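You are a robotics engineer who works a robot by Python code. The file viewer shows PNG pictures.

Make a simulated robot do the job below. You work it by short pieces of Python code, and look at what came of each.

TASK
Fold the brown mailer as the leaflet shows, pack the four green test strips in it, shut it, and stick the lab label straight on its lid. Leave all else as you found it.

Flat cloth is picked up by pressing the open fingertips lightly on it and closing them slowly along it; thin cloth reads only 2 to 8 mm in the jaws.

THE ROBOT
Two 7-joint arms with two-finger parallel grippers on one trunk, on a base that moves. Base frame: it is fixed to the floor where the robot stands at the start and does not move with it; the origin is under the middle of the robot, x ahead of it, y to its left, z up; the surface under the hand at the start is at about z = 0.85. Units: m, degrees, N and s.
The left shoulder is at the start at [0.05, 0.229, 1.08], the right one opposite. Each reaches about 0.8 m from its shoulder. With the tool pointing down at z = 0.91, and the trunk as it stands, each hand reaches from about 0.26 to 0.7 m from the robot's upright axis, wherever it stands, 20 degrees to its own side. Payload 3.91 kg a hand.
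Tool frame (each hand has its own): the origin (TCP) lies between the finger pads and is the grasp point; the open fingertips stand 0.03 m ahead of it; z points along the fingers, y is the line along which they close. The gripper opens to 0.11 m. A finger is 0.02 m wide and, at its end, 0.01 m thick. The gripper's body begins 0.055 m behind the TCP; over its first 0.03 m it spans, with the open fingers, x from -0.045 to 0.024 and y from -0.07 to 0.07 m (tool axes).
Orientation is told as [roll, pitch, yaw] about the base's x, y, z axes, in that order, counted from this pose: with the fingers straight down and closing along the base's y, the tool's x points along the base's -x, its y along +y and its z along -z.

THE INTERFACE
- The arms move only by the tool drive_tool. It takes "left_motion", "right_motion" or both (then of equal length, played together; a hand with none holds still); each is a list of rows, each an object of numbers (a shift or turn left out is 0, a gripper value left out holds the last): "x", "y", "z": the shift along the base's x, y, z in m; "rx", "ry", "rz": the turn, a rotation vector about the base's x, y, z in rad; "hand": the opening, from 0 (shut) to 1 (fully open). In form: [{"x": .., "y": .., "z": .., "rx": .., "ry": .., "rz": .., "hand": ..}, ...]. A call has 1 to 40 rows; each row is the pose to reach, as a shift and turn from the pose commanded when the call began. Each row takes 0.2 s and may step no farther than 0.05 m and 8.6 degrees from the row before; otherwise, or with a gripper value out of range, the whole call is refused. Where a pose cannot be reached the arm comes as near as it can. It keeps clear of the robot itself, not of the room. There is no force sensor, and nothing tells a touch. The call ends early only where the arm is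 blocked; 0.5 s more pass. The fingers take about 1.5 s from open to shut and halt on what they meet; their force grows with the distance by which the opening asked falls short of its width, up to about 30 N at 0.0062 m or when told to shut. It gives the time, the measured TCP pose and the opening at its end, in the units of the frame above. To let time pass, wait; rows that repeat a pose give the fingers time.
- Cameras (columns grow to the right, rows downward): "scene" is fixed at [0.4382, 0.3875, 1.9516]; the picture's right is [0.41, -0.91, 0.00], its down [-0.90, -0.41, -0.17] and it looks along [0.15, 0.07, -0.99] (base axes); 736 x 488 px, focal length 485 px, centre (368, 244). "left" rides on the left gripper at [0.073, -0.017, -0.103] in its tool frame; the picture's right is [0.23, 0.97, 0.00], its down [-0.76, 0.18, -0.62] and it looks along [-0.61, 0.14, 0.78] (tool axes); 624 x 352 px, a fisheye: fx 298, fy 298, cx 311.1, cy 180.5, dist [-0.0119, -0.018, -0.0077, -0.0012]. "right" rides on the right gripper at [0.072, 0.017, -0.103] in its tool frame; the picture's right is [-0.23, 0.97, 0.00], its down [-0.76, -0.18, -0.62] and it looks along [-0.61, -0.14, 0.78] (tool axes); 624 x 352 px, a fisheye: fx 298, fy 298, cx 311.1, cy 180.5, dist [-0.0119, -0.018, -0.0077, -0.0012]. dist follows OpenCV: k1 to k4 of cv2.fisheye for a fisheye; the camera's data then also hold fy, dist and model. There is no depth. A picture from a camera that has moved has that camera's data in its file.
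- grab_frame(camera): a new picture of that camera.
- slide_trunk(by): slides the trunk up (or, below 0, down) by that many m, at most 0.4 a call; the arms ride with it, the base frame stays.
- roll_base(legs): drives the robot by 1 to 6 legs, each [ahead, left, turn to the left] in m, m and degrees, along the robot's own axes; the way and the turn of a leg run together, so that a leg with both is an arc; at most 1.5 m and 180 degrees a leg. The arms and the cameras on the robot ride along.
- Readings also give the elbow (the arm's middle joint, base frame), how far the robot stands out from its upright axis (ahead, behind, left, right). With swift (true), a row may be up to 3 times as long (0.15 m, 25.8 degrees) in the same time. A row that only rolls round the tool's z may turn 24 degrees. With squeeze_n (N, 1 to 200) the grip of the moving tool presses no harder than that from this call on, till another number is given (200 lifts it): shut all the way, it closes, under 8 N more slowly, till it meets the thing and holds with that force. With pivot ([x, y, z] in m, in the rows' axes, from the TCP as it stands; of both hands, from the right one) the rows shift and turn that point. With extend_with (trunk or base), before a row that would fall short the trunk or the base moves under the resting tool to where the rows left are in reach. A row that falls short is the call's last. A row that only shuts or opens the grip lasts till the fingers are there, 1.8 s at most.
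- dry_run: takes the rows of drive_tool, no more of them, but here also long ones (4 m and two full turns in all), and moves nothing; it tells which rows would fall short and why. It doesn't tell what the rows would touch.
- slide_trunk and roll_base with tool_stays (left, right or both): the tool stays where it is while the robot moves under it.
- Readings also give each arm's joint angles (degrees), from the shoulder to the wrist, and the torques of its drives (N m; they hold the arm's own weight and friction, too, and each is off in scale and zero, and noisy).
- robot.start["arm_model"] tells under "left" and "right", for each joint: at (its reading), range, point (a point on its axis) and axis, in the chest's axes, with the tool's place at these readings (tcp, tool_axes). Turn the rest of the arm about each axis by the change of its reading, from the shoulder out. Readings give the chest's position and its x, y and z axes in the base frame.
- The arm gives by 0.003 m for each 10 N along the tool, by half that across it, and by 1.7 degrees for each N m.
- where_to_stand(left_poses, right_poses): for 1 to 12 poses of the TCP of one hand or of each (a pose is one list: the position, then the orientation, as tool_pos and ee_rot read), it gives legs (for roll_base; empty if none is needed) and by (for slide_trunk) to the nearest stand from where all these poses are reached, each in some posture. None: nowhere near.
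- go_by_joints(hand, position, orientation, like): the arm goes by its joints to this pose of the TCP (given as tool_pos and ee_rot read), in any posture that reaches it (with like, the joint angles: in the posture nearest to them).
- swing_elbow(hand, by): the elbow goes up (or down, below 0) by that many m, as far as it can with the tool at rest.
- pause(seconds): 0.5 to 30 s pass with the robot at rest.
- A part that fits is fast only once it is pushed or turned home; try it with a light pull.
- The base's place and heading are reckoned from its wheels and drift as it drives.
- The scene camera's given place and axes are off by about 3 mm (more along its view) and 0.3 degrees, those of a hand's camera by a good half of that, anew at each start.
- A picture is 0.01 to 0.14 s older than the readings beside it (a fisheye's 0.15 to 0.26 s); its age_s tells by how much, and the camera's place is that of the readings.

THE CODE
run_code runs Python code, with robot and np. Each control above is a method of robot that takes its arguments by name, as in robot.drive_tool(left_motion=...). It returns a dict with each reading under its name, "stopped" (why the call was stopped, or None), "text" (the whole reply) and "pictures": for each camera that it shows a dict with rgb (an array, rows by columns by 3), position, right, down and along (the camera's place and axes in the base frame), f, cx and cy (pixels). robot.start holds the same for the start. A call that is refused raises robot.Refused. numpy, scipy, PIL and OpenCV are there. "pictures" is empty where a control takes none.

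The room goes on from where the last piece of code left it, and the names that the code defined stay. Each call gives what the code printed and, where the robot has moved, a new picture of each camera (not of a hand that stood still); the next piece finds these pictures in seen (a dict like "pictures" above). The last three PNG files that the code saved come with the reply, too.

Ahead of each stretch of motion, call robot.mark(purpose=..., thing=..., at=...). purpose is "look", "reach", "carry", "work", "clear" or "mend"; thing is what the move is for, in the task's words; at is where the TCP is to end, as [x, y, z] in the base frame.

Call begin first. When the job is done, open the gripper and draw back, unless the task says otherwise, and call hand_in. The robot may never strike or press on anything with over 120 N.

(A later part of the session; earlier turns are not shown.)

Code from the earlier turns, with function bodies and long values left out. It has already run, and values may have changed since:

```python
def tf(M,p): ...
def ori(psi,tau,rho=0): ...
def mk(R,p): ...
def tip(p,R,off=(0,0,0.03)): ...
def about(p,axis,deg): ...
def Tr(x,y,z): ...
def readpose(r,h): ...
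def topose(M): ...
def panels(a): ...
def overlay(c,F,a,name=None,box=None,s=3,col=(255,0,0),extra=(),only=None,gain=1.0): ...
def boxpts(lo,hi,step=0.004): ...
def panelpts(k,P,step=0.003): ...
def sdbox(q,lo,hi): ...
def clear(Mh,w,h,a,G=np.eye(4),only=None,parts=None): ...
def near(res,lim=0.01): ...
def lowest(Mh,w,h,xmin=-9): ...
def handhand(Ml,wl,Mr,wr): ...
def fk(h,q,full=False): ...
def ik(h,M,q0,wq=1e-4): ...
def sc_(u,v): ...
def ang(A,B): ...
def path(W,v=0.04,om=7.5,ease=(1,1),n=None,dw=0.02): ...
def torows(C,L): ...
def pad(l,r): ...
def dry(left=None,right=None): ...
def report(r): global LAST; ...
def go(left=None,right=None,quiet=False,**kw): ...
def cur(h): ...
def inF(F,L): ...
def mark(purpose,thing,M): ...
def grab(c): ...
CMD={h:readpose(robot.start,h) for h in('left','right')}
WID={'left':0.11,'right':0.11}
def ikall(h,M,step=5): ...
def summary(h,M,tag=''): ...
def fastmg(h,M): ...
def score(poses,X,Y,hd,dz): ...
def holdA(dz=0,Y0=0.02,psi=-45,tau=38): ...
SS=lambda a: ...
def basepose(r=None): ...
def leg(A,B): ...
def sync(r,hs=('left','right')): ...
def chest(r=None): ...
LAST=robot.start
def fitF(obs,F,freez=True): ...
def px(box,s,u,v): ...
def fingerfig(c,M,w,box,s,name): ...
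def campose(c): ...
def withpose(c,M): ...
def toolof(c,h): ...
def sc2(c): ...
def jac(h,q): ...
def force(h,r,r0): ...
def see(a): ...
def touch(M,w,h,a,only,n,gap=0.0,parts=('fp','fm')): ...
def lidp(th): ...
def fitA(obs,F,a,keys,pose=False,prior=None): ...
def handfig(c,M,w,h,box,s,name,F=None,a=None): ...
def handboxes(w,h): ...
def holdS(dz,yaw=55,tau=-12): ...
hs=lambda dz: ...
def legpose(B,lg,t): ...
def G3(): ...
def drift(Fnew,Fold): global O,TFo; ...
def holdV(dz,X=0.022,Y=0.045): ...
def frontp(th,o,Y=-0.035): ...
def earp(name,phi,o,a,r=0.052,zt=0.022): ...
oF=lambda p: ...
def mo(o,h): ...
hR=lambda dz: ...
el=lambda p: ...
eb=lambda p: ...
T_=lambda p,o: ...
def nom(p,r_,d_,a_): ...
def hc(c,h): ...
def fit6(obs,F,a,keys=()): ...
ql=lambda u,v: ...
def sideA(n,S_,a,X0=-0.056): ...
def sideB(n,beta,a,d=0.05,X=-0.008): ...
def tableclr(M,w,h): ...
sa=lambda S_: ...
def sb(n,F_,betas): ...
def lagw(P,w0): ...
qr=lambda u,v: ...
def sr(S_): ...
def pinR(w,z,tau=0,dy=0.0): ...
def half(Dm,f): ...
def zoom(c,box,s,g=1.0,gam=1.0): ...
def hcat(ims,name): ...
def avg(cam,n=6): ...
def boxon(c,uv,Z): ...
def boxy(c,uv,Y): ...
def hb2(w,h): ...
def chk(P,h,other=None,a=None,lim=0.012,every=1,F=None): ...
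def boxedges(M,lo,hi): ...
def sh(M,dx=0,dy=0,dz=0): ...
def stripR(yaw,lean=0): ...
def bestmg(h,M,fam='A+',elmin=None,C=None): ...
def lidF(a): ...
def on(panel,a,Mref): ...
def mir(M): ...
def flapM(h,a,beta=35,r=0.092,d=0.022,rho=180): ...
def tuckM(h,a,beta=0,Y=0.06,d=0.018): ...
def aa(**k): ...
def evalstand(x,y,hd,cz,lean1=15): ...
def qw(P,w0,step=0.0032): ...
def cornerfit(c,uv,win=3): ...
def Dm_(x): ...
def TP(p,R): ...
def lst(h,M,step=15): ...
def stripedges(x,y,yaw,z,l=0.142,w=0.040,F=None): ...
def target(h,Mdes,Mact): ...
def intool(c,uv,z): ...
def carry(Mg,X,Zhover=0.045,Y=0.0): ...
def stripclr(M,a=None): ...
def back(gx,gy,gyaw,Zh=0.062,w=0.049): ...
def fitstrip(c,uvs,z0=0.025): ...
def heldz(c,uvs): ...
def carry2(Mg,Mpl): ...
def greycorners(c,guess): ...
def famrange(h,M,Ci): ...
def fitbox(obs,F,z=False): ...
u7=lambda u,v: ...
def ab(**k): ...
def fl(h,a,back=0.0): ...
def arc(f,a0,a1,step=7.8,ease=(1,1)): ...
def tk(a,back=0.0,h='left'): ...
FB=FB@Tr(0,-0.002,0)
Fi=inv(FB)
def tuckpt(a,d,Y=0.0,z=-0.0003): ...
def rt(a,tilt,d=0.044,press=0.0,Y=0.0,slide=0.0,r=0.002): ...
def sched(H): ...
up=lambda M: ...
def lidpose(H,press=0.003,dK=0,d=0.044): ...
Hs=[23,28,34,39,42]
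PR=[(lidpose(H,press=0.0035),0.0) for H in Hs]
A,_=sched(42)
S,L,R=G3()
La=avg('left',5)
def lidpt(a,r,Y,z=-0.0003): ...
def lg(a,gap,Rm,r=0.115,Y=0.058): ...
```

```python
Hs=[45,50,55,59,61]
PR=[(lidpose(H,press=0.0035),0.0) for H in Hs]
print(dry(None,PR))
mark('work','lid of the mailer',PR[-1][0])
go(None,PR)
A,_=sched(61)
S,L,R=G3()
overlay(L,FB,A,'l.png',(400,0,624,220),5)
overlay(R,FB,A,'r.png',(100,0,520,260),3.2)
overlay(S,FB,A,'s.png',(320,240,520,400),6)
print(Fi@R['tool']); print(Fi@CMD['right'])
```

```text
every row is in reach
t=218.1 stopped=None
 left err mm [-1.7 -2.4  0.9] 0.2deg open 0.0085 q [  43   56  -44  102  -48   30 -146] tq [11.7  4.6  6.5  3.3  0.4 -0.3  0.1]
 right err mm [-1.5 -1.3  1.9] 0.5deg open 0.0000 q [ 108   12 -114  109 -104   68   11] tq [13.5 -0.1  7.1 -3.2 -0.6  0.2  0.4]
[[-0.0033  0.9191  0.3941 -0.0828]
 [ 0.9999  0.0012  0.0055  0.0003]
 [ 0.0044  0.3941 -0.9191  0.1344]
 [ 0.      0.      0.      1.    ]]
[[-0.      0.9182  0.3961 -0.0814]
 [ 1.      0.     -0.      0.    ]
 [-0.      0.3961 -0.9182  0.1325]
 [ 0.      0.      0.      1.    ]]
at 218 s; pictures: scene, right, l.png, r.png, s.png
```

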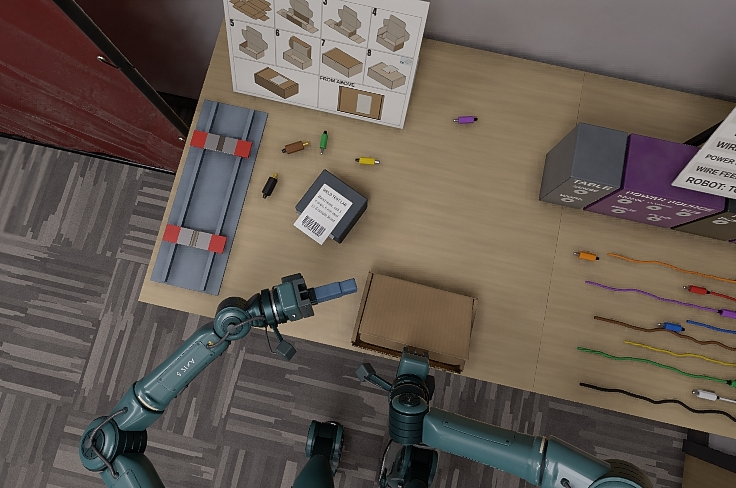

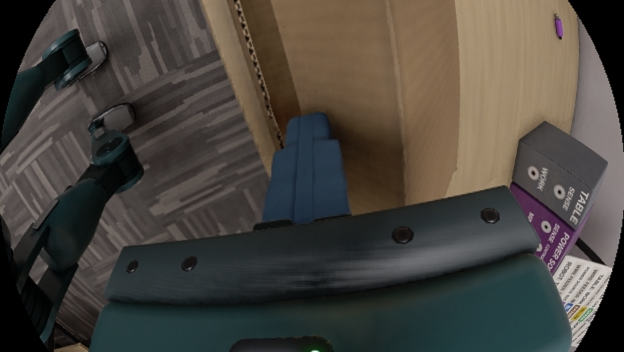

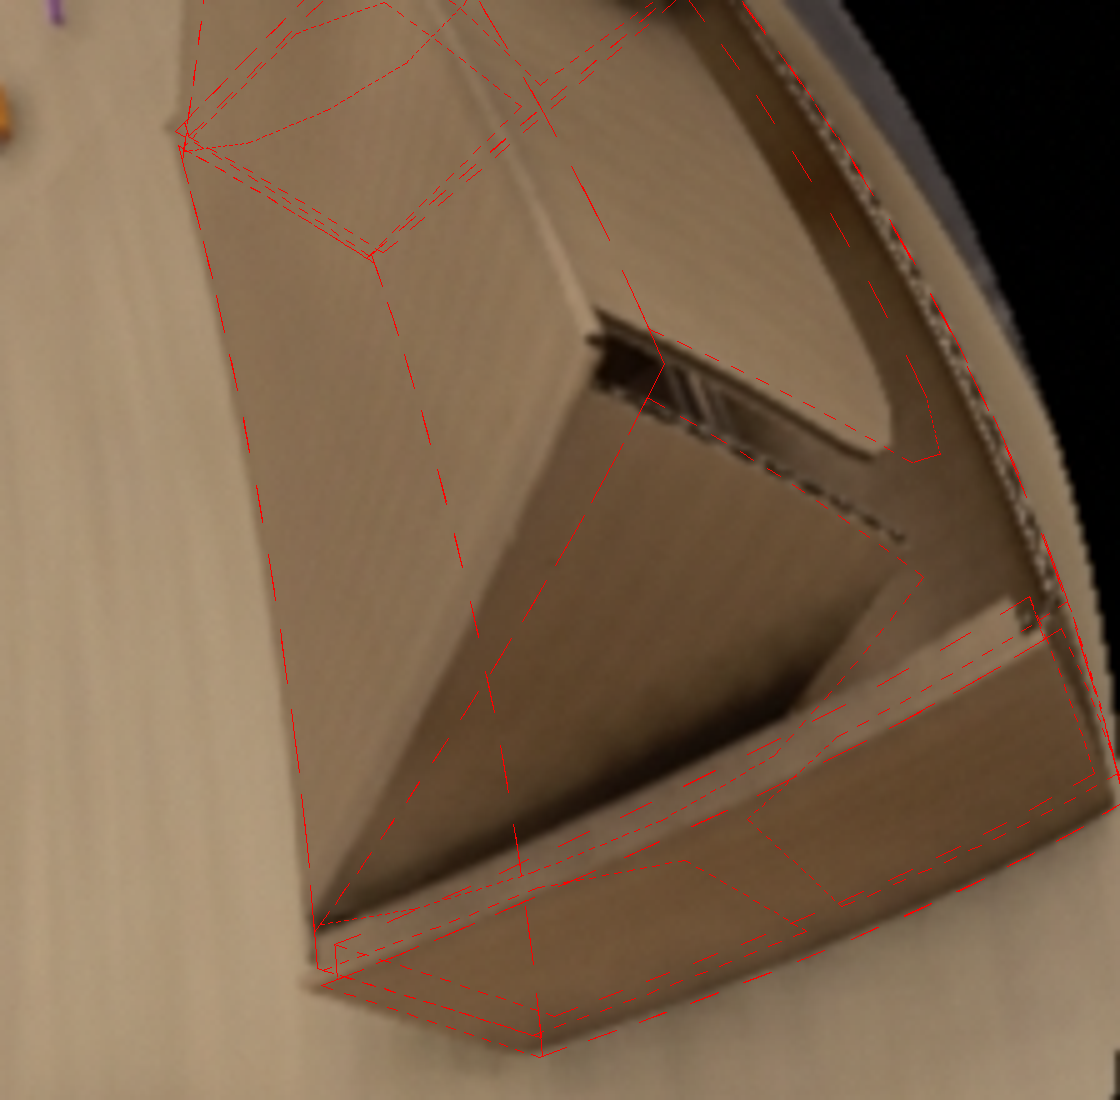

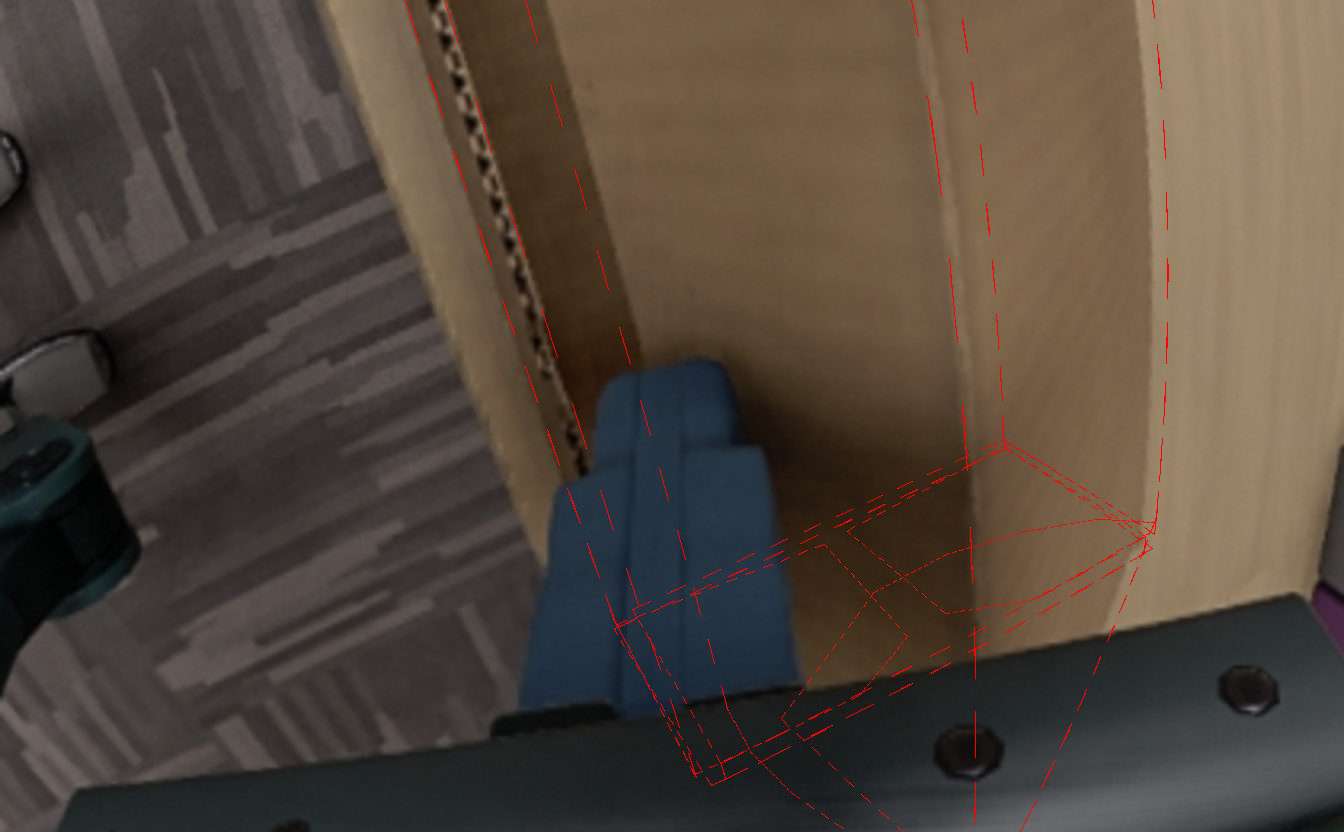

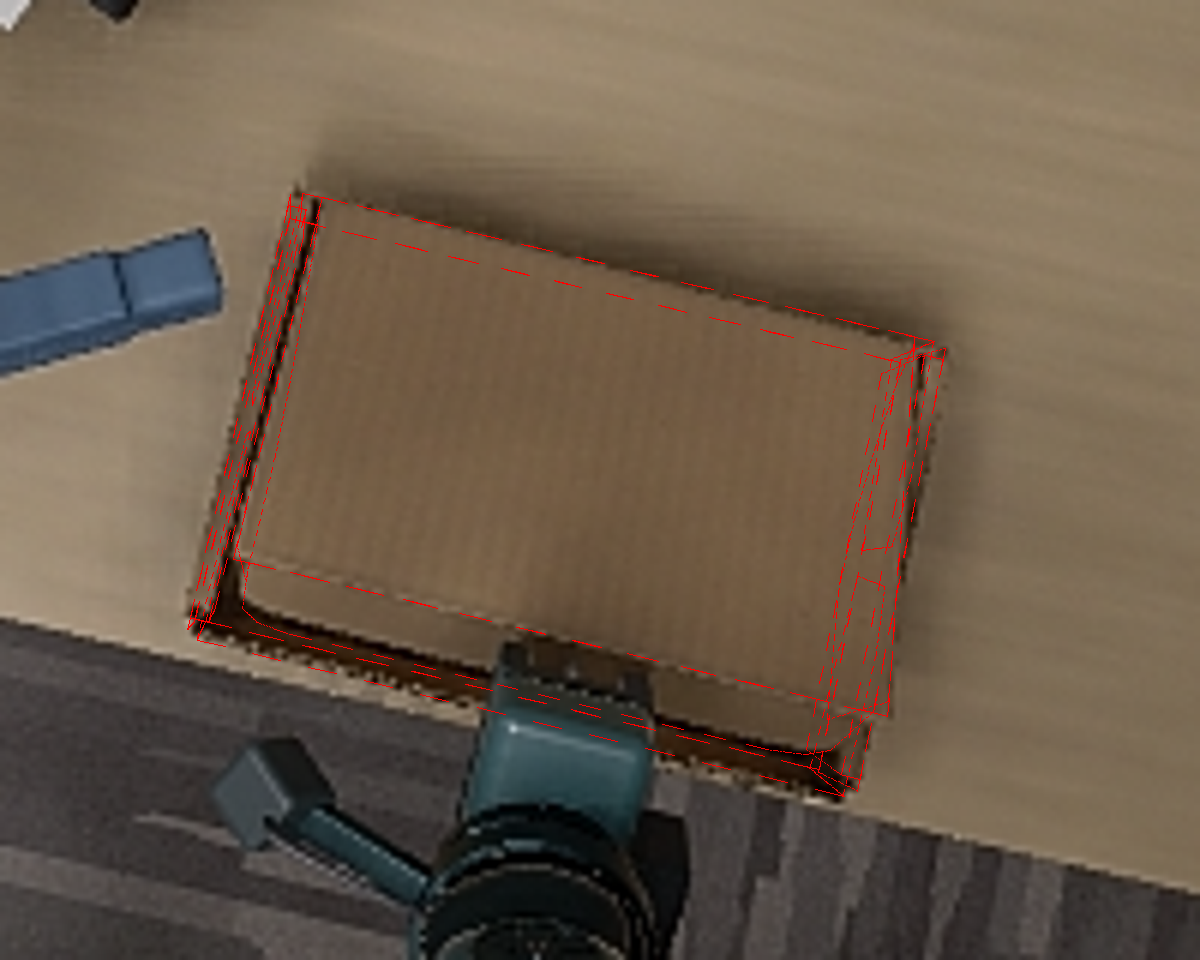

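```python
RG=ori(-85,58,90)
a70=ab(B=88,H=67.5,K=101)
Mh=FB@lg(a70,0.025,RG,r=0.112,Y=0.066)
Mc=FB@lg(a70,0.0005,RG,r=0.112,Y=0.06)
PL=qw(path([cur('left'),(Mh,0.0),(Mc,0.0)],v=0.035),WID['left'])
n=len(PL)
Hs=[62.5,65.5,68.5,70]+[70]*(n-4)
PR=[(lidpose(H,press=0.0030),0.0) for H in Hs]
print(dry(PL,PR))
for i,((Ml,wl),(Mr,wr)) in enumerate(zip(PL,PR)):
    a=ab(B=88,H=Hs[max(i-1,0)]-3,K=102)
    print(i,(Fi@Ml@[0,0,0.03,1])[:3],wl,near(clear(Fi@Ml,wl,'left',a)) if near.__code__.co_argcount==1 else near(clear(Fi@Ml,wl,'left',a),0.02),handhand(Ml,wl,Mr,wr))
chk(PL,'left',a=a70,lim=-1)
```

```text
every row is in reach
0 [0.0302 0.1285 0.2337] 0.009 {} (0.0871, 'cam/cam')
1 [0.026  0.1191 0.2292] 0.009 {} (0.0865, 'cam/cam')
2 [0.0212 0.1096 0.2224] 0.00489138958809739 {} (0.0855, 'cam/cam')
3 [0.0157 0.0997 0.2123] 0.00489138958809739 {} (0.0816, 'cam/cam')
4 [0.0087 0.0882 0.1968] 0.0 {} (0.0707, 'cam/cam')
5 [-0.0015  0.0726  0.1703] 0.0 {} (0.0481, 'cam/cam')
6 [-0.0108  0.0613  0.1459] 0.0 {'fp/lid': 13.2, 'rp/lid': 19.6} (0.0334, 'cam/cam')
7 [-0.0171  0.0583  0.1326] 0.0 {'fp/lid': -0.6, 'rp/lid': 5.0, 'fm/lid': 6.4, 'rp/dL': 15.1, 'rm/lid': 16.3} (0.0304, 'cam/cam')
 0 tip [0.03  0.129 0.234] w 0.009 {} mg 43
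 1 tip [0.026 0.119 0.229] w 0.009 {} mg 41
 2 tip [0.021 0.11  0.222] w 0.005 {} mg 40
 3 tip [0.016 0.1   0.212] w 0.005 {} mg 38
 4 tip [0.009 0.088 0.197] w 0.000 {} mg 34
 5 tip [-0.001  0.073  0.17 ] w 0.000 {} mg 33
 6 tip [-0.011  0.061  0.146] w 0.000 {} mg 32
 7 tip [-0.017  0.058  0.133] w 0.000 {} mg 31
at 218 s; pictures: scene
```

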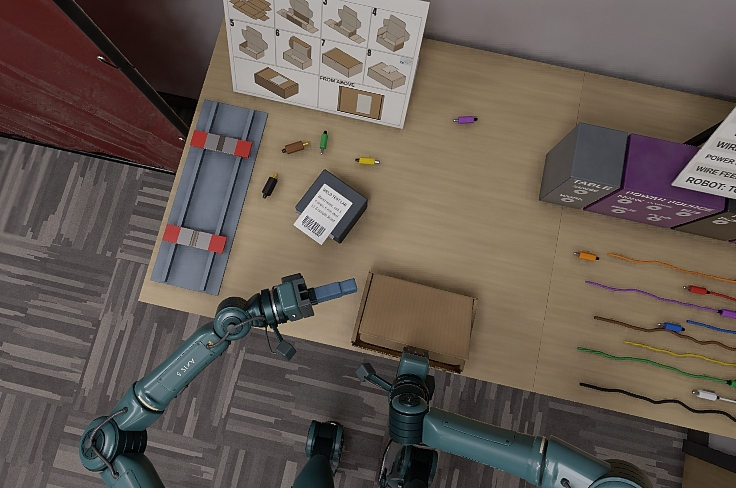

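```python
Hs=[61.7,63,64.8,66.8,68.6,69.7,70,70]
PR=[(lidpose(H,press=0.0030),0.0) for H in Hs]
mark('work','lid of the mailer',PL[-1][0])
go(PL,PR)
A=ab(B=88,H=68,K=102)
S,L,R=G3()
overlay(L,FB,A,'l.png',(150,0,624,260),2.8)
overlay(R,FB,A,'r.png',(100,0,520,260),3.2)
overlay(S,FB,A,'s.png',(320,240,520,400),6)
print(Fi@R['tool']); print(Fi@CMD['right']);print(Fi@L['tool']); print(Fi@CMD['left'])
```

```text
t=220.0 stopped=None
 left err mm [-1.7 -0.4 -1.1] 0.3deg open 0.0001 q [  59   45  -63   93  -66   55 -146] tq [13.8  1.9  6.5  2.8  0.5 -0.3  0.1]
 right err mm [-1.4 -2.2  3. ] 0.4deg open 0.0000 q [ 106   10 -117  110 -110   67   16] tq [13.2  0.9  6.7 -3.3 -0.6  0.4  0.4]
[[-0.0027  0.902   0.432  -0.0904]
 [ 1.0001  0.0015  0.0029 -0.    ]
 [ 0.0019  0.432  -0.9019  0.1102]
 [ 0.      0.      0.      1.    ]]
[[-0.      0.9013  0.4331 -0.0879]
 [ 1.      0.     -0.     -0.    ]
 [-0.      0.4331 -0.9013  0.1096]
 [ 0.      0.      0.      1.    ]]
[[-0.9963 -0.0466  0.0708 -0.0183]
 [-0.0849  0.5239 -0.8475  0.0852]
 [ 0.0024 -0.8505 -0.526   0.1476]
 [ 0.      0.      0.      1.    ]]
[[-0.9962 -0.0462  0.0739 -0.0193]
 [-0.0872  0.5279 -0.8448  0.0837]
 [-0.     -0.848  -0.5299  0.1485]
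 [ 0.      0.      0.      1.    ]]
at 220 s; pictures: scene, right, left, l.png, r.png, s.png
```

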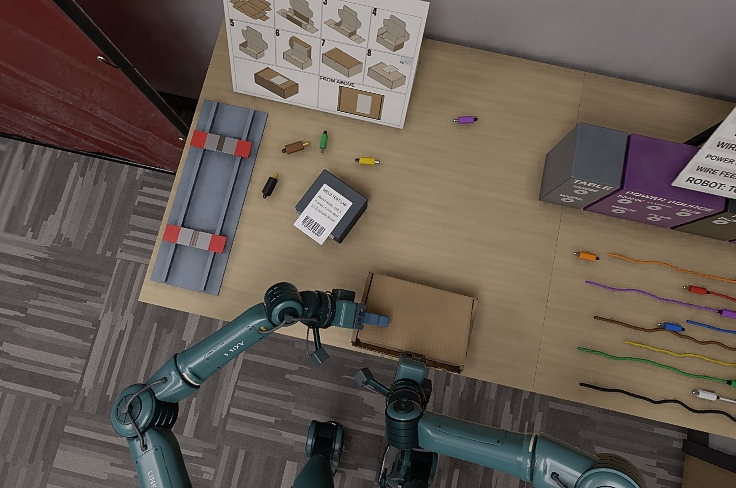

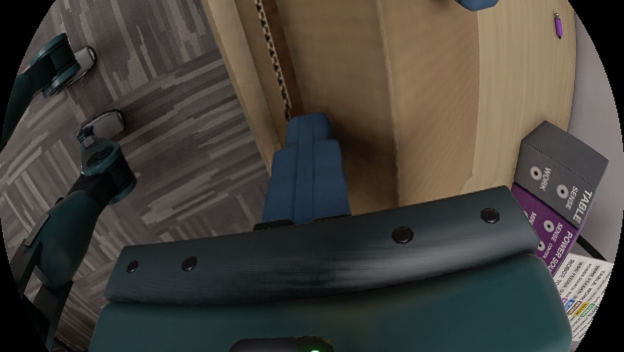

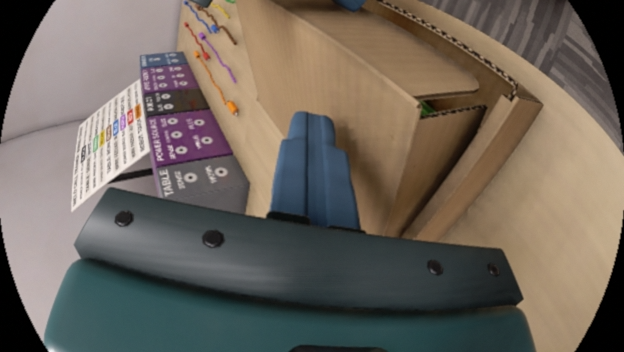

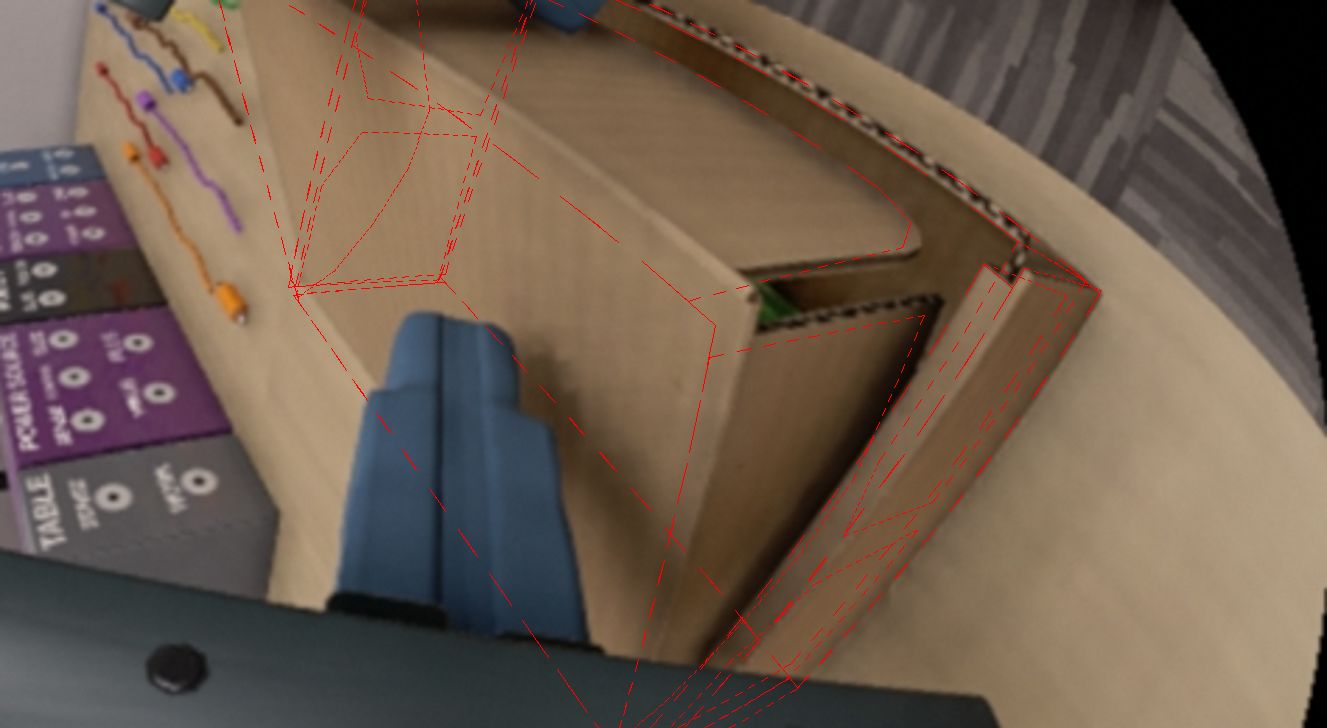

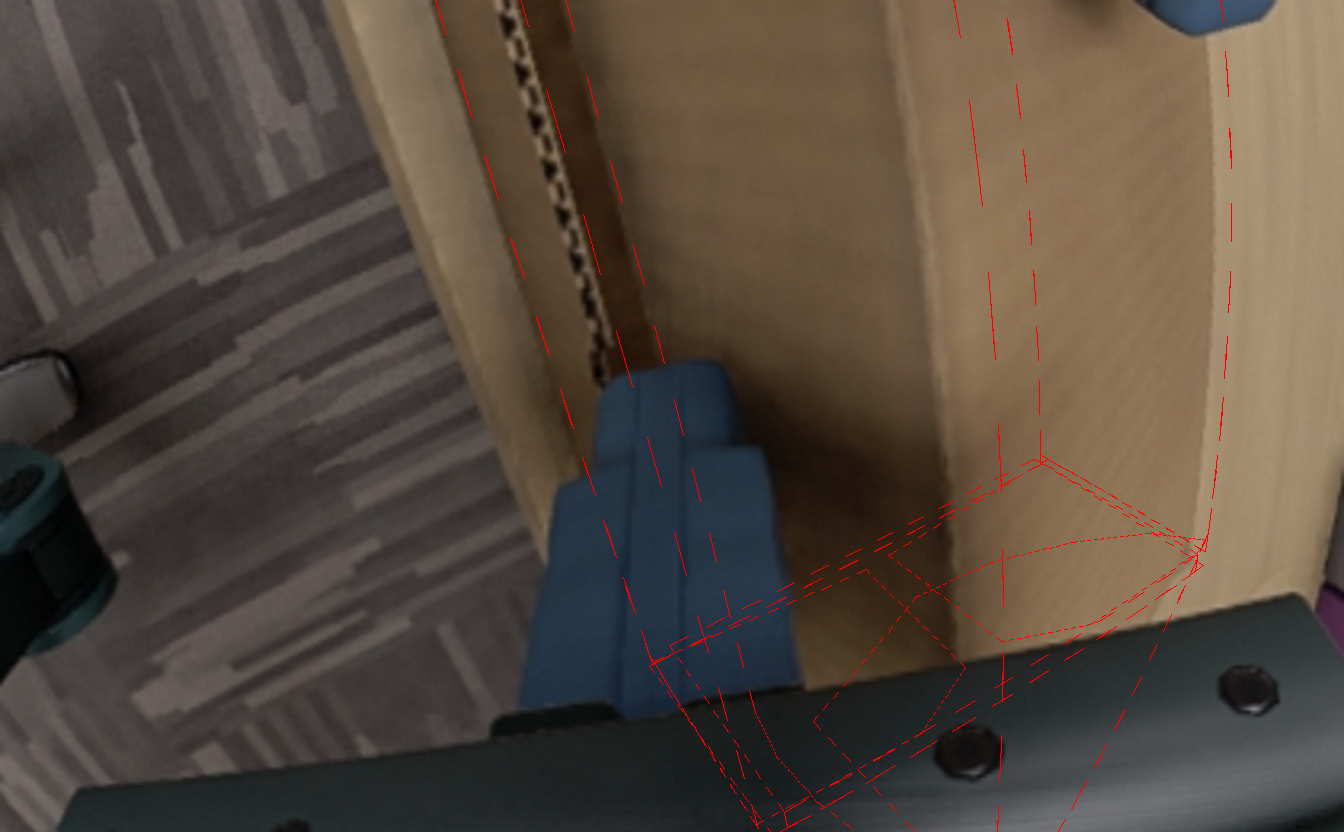

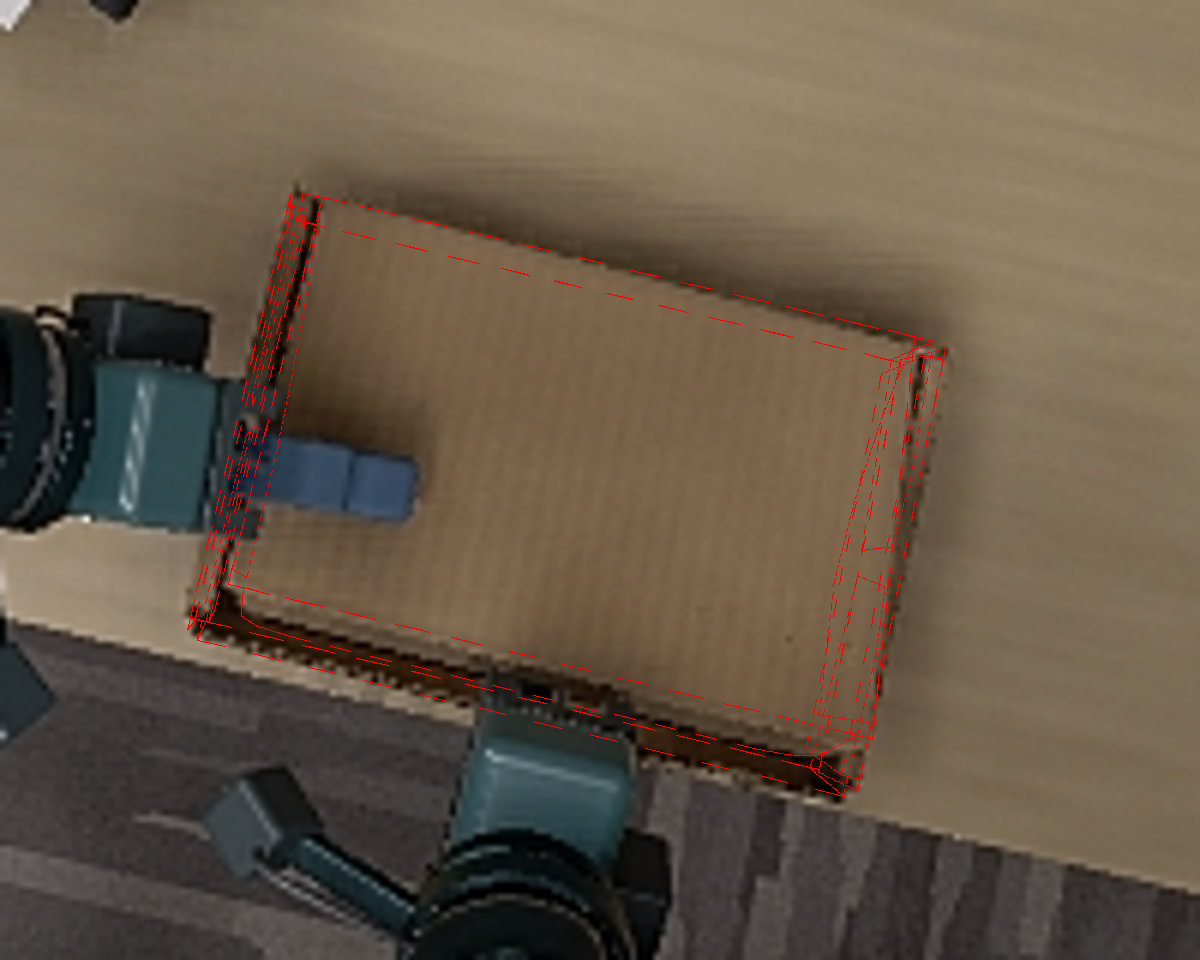

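```python
obs=[(L,'dL',(0.269,0.173),(486.4,106.1)),(L,'tuck',(0.364,0.095),(477.9,85.7)),(L,'lid',(0.3003,0.107),(420,106.5)),(L,'tuck',(0.352,0.101),(473,91))]
a2,F2=fitA(obs,FB,A,['H','K'])
print({k:round(a2[k],1) for k in('B','H','K')})
overlay(L,FB,a2,'l.png',(250,0,624,260),3.4)
overlay(R,FB,a2,'r.png',(100,0,520,260),3.2)
print(near(clear(Fi@L['tool'],0,'left',a2),0.02) if near.__code__.co_argcount>1 else near(clear(Fi@L['tool'],0,'left',a2)))
print(near(clear(Fi@R['tool'],0,'right',a2),0.02) if near.__code__.co_argcount>1 else near(clear(Fi@R['tool'],0,'right',a2)))
print(tuckpt(a2,0.069)[0])
```

```text
{'H': 70.6, 'K': 104.5} [] res [8.2 0.4 3.1 4. ]
{'B': 88, 'H': np.float64(70.6), 'K': np.float64(104.5)}
{'fp/lid': 5.6, 'rp/lid': 12.1, 'fm/lid': 13.7}
{'fp/tuck': 2.0, 'fm/front': 5.3, 'fp/front': 7.9, 'rp/tuck': 9.9, 'fm/tuck': 10.3, 'rp/lid': 19.9}
[-0.07    0.      0.0612]
at 220 s; pictures: l.png, r.png
```

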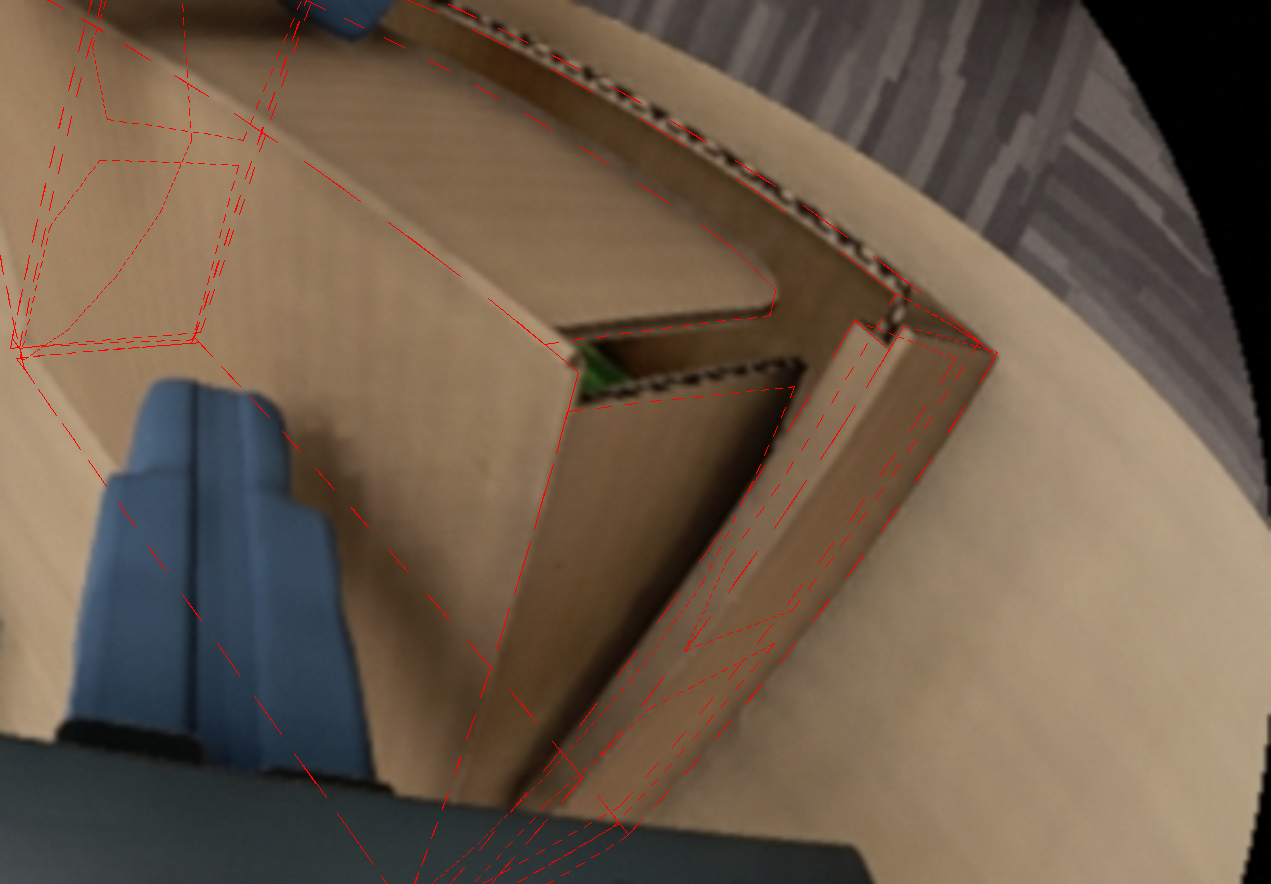

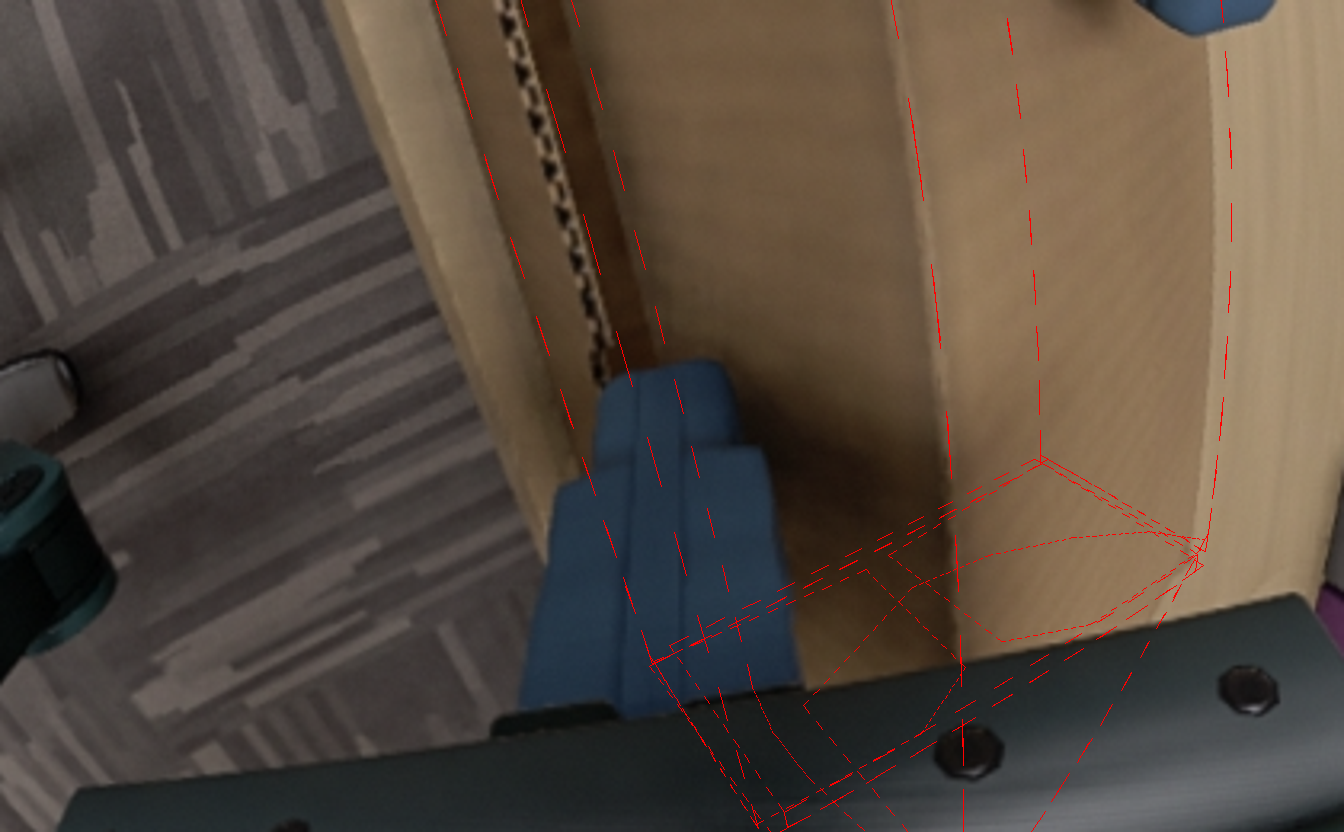

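```python
def lgH(H,gap=0.0): return FB@lg(ab(B=88,H=H,K=95),gap,RG,r=0.112,Y=0.06)
HL=[69.5,71.5,72,73.5,77,82,87,91,93.5,94.5]
PL=[(lgH(H),0.0) for H in HL]
M0=CMD['right']
offs=[(0,0,0),(0,0,0),(-0.005,0,0.001),(-0.013,0,0.004),(-0.021,-0.002,0.012),(-0.026,-0.006,0.022),(-0.028,-0.010,0.030),(-0.028,-0.012,0.034),(-0.028,-0.012,0.035),(-0.028,-0.012,0.035)]
PR=[(sh(M0,*o),0.0) for o in offs]
print(dry(PL,PR))
for H,(Ml,wl),(Mr,wr) in zip(HL,PL,PR):
    a=ab(B=88,H=max(H,70.6),K=np.interp(H,[72,74,92],[104,97,88]))
    print(H,(Fi@Ml@[0,0,0.03,1])[:3],near(clear(Fi@Mr,wr,'right',a),0.012) if near.__code__.co_argcount>1 else near(clear(Fi@Mr,wr,'right',a)),handhand(Ml,wl,Mr,wr))
r_pre=LAST
mark('work','lid of the mailer',PL[-1][0])
go(PL,PR)
A=ab(B=88,H=92,K=88)
S,L,R=G3()
overlay(L,FB,A,'l.png',(150,0,624,260),2.8)
overlay(R,FB,A,'r.png',(100,0,520,260),3.2)
overlay(S,FB,A,'s.png',(320,240,520,400),6)
print(Fi@L['tool']); print(Fi@CMD['left']); print(force('left',LAST,r_pre))
```

```text
every row is in reach
69.5 [-0.0194  0.0583  0.1285] {'fp/tuck': -0.5, 'fm/front': 3.7, 'rp/tuck': 7.2, 'fm/tuck': 7.3, 'fp/front': 8.6} (0.0304, 'cam/cam')
71.5 [-0.0213  0.0583  0.1249] {'fp/tuck': -0.0, 'fm/front': 3.7, 'rp/tuck': 7.0, 'fm/tuck': 7.5, 'fp/front': 8.6} (0.0304, 'cam/cam')
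72 [-0.0217  0.0583  0.124 ] {'fp/tuck': 4.1, 'fm/front': 6.7, 'fp/front': 7.8, 'rp/tuck': 11.8} (0.0304, 'cam/cam')
73.5 [-0.0231  0.0583  0.1212] {'fp/tuck': 9.3} (0.0304, 'cam/cam')
77 [-0.0258  0.0583  0.1145] {} (0.0324, 'cam/cam')
82 [-0.0291  0.0583  0.1046] {} (0.0405, 'cam/cam')
87 [-0.0314  0.0583  0.0944] {} (0.0528, 'cam/cam')
91 [-0.0326  0.0583  0.0861] {} (0.0616, 'cam/cam')
93.5 [-0.033   0.0583  0.0812] {} (0.0656, 'cam/cam')
94.5 [-0.0331  0.0583  0.0794] {} (0.0669, 'cam/cam')
t=222.2 stopped=None
 left err mm [-0.4 -1.6  1.7] 0.5deg open 0.0001 q [  53   45  -64   94  -68   51 -151] tq [11.   2.1  4.9  3.   0.3  0.2  0.1]
 right err mm [ 0.1 -3.   1. ] 0.3deg open 0.0000 q [ 111   14 -114  118 -106   71   19] tq [13.  -0.9  8.1 -2.5 -0.4  0.2  0.4]
[[-0.9962 -0.0444  0.0752 -0.0358]
 [-0.0874  0.5222 -0.8484  0.0841]
 [-0.0016 -0.8517 -0.5241  0.0986]
 [ 0.      0.      0.      1.    ]]
[[-0.9962 -0.0462  0.0739 -0.0353]
 [-0.0872  0.5279 -0.8448  0.0837]
 [-0.     -0.848  -0.5299  0.0953]
 [ 0.      0.      0.      1.    ]]
[-2.329  -0.3391 -3.6715]
at 222 s; pictures: scene, right, left, l.png, r.png, s.png
```

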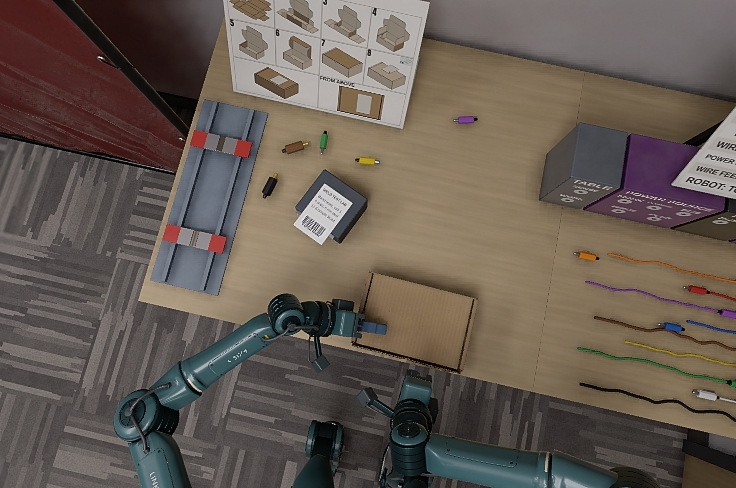

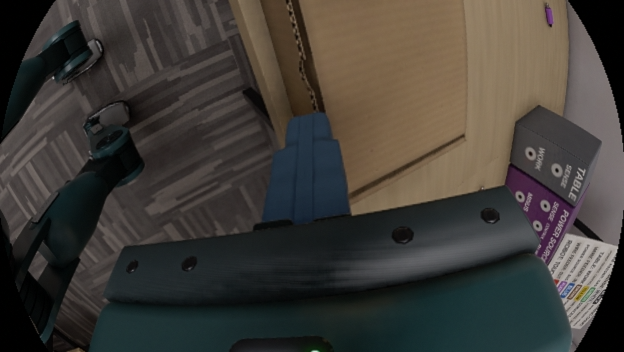

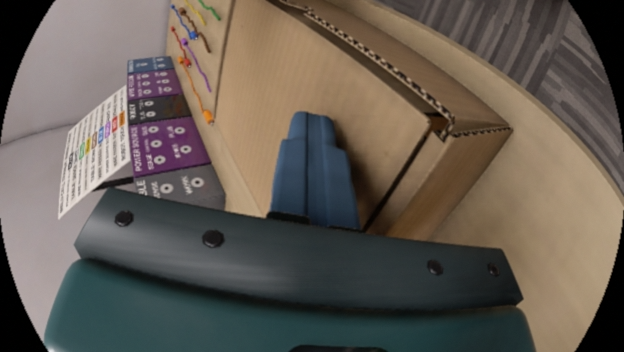

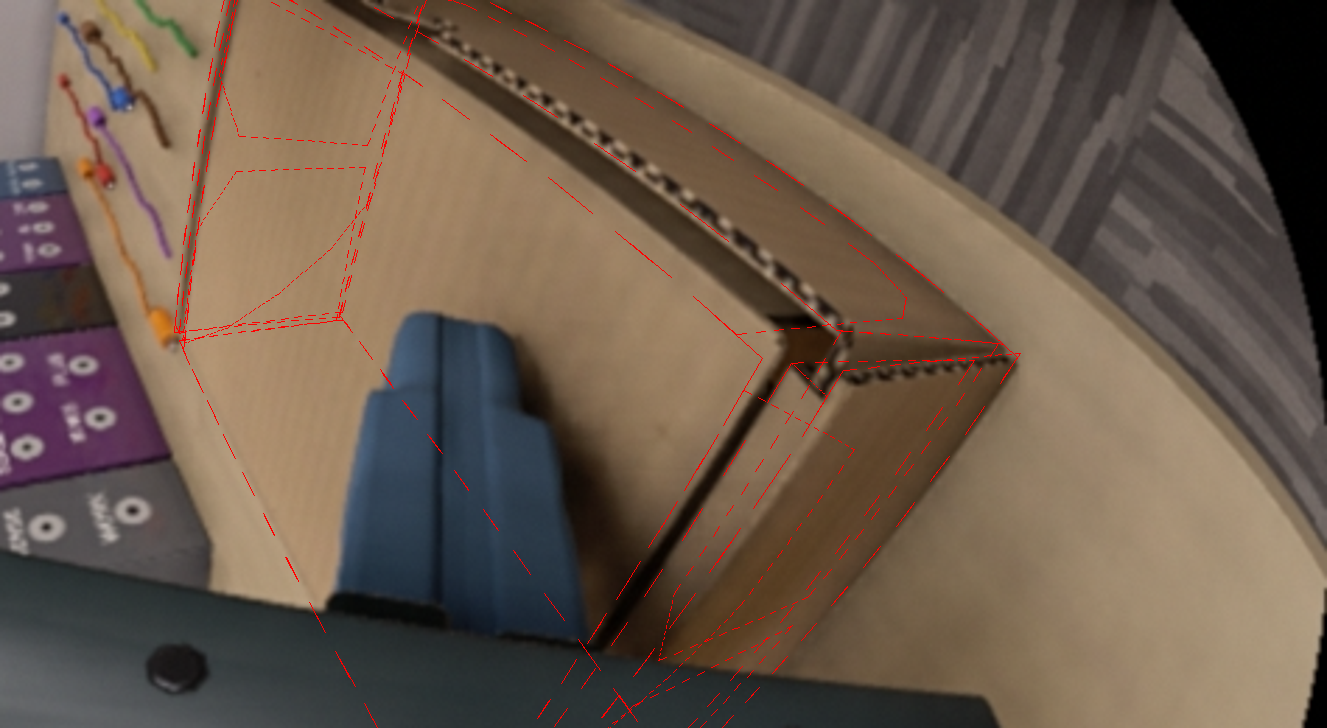

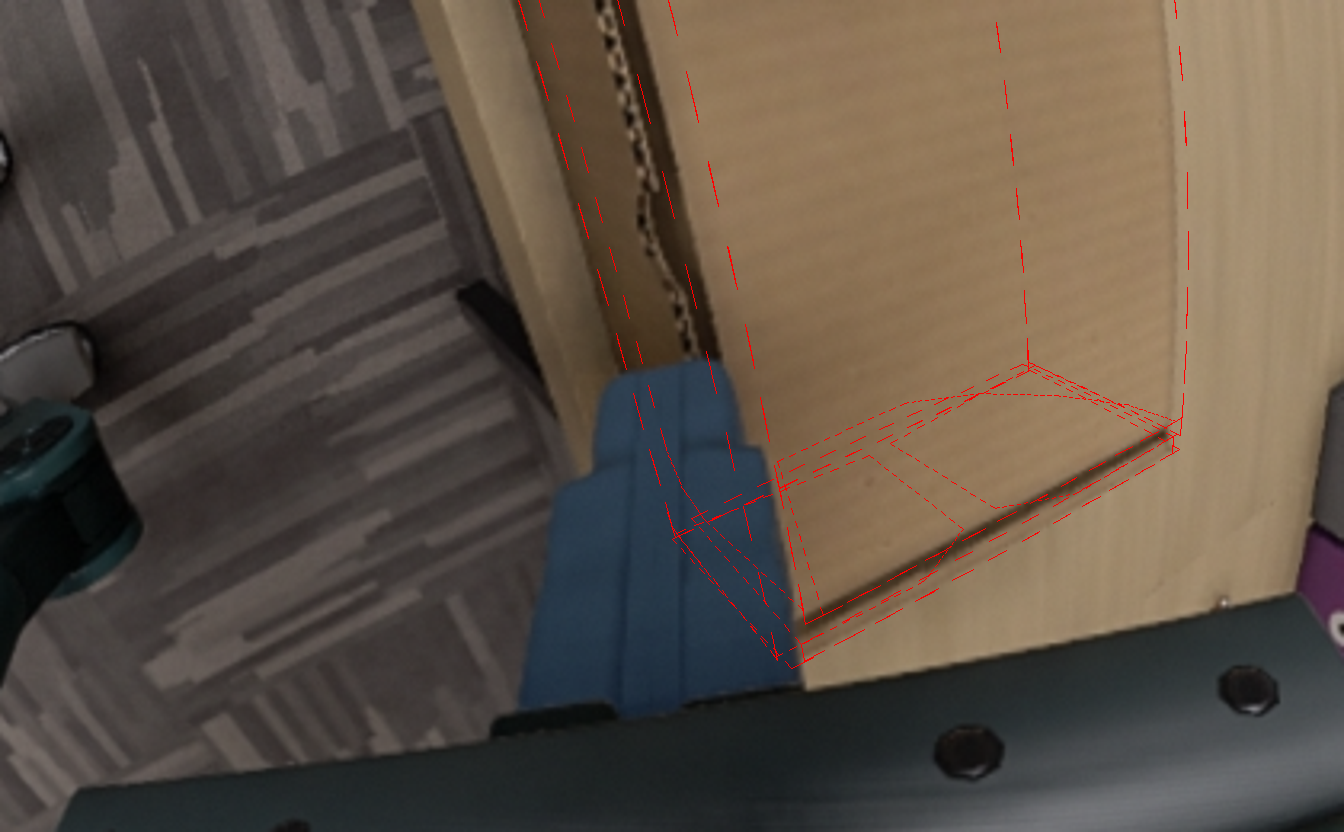

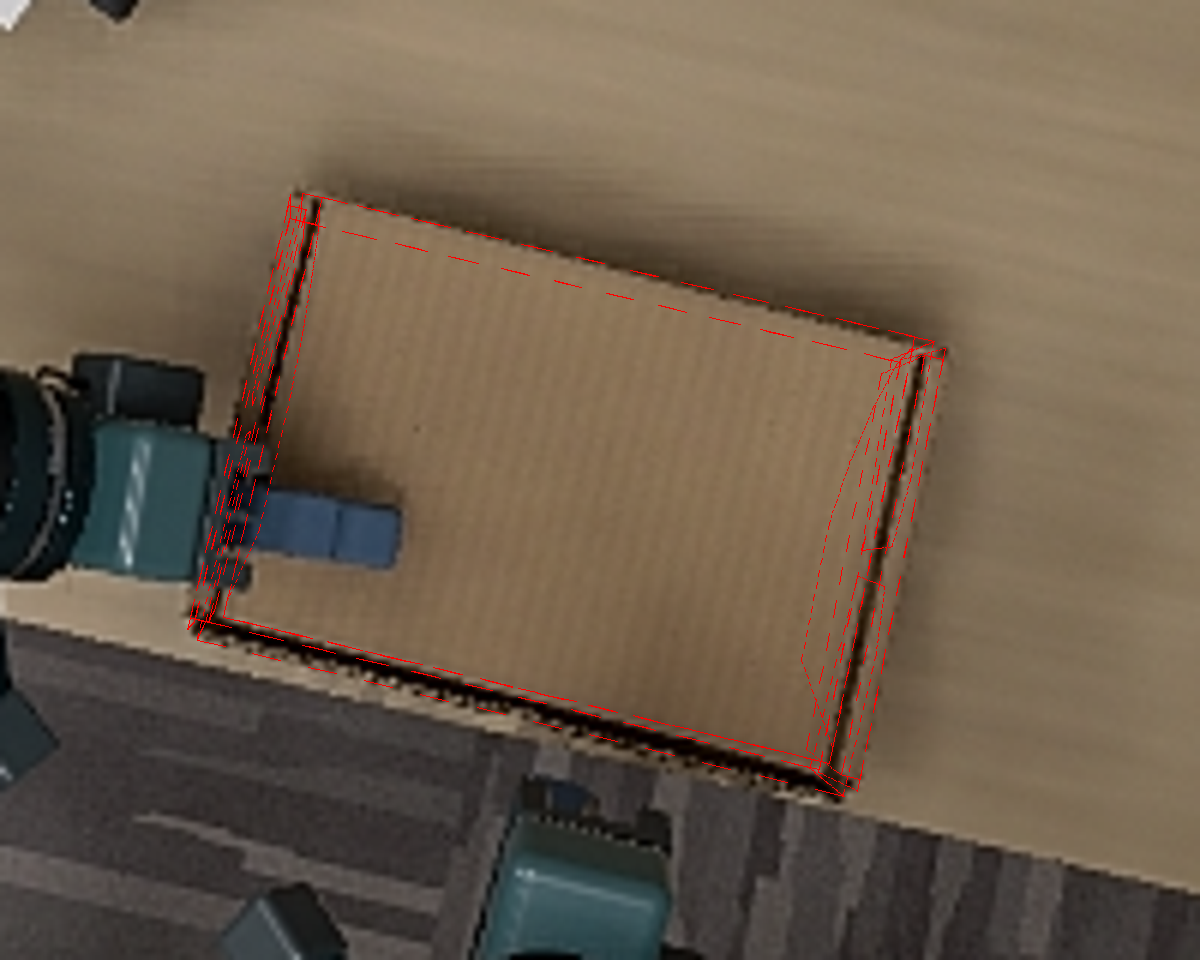

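```python
La=avg('left',6); Ra=avg('right',6)
hcat([zoom(La,(360,80,500,240),6,gam=0.85),zoom(Ra,(330,110,490,230),5,gam=0.85)],'z.png')
Lpress=La; Rpress=Ra
```

```text
at 222 s; pictures: z.png
```

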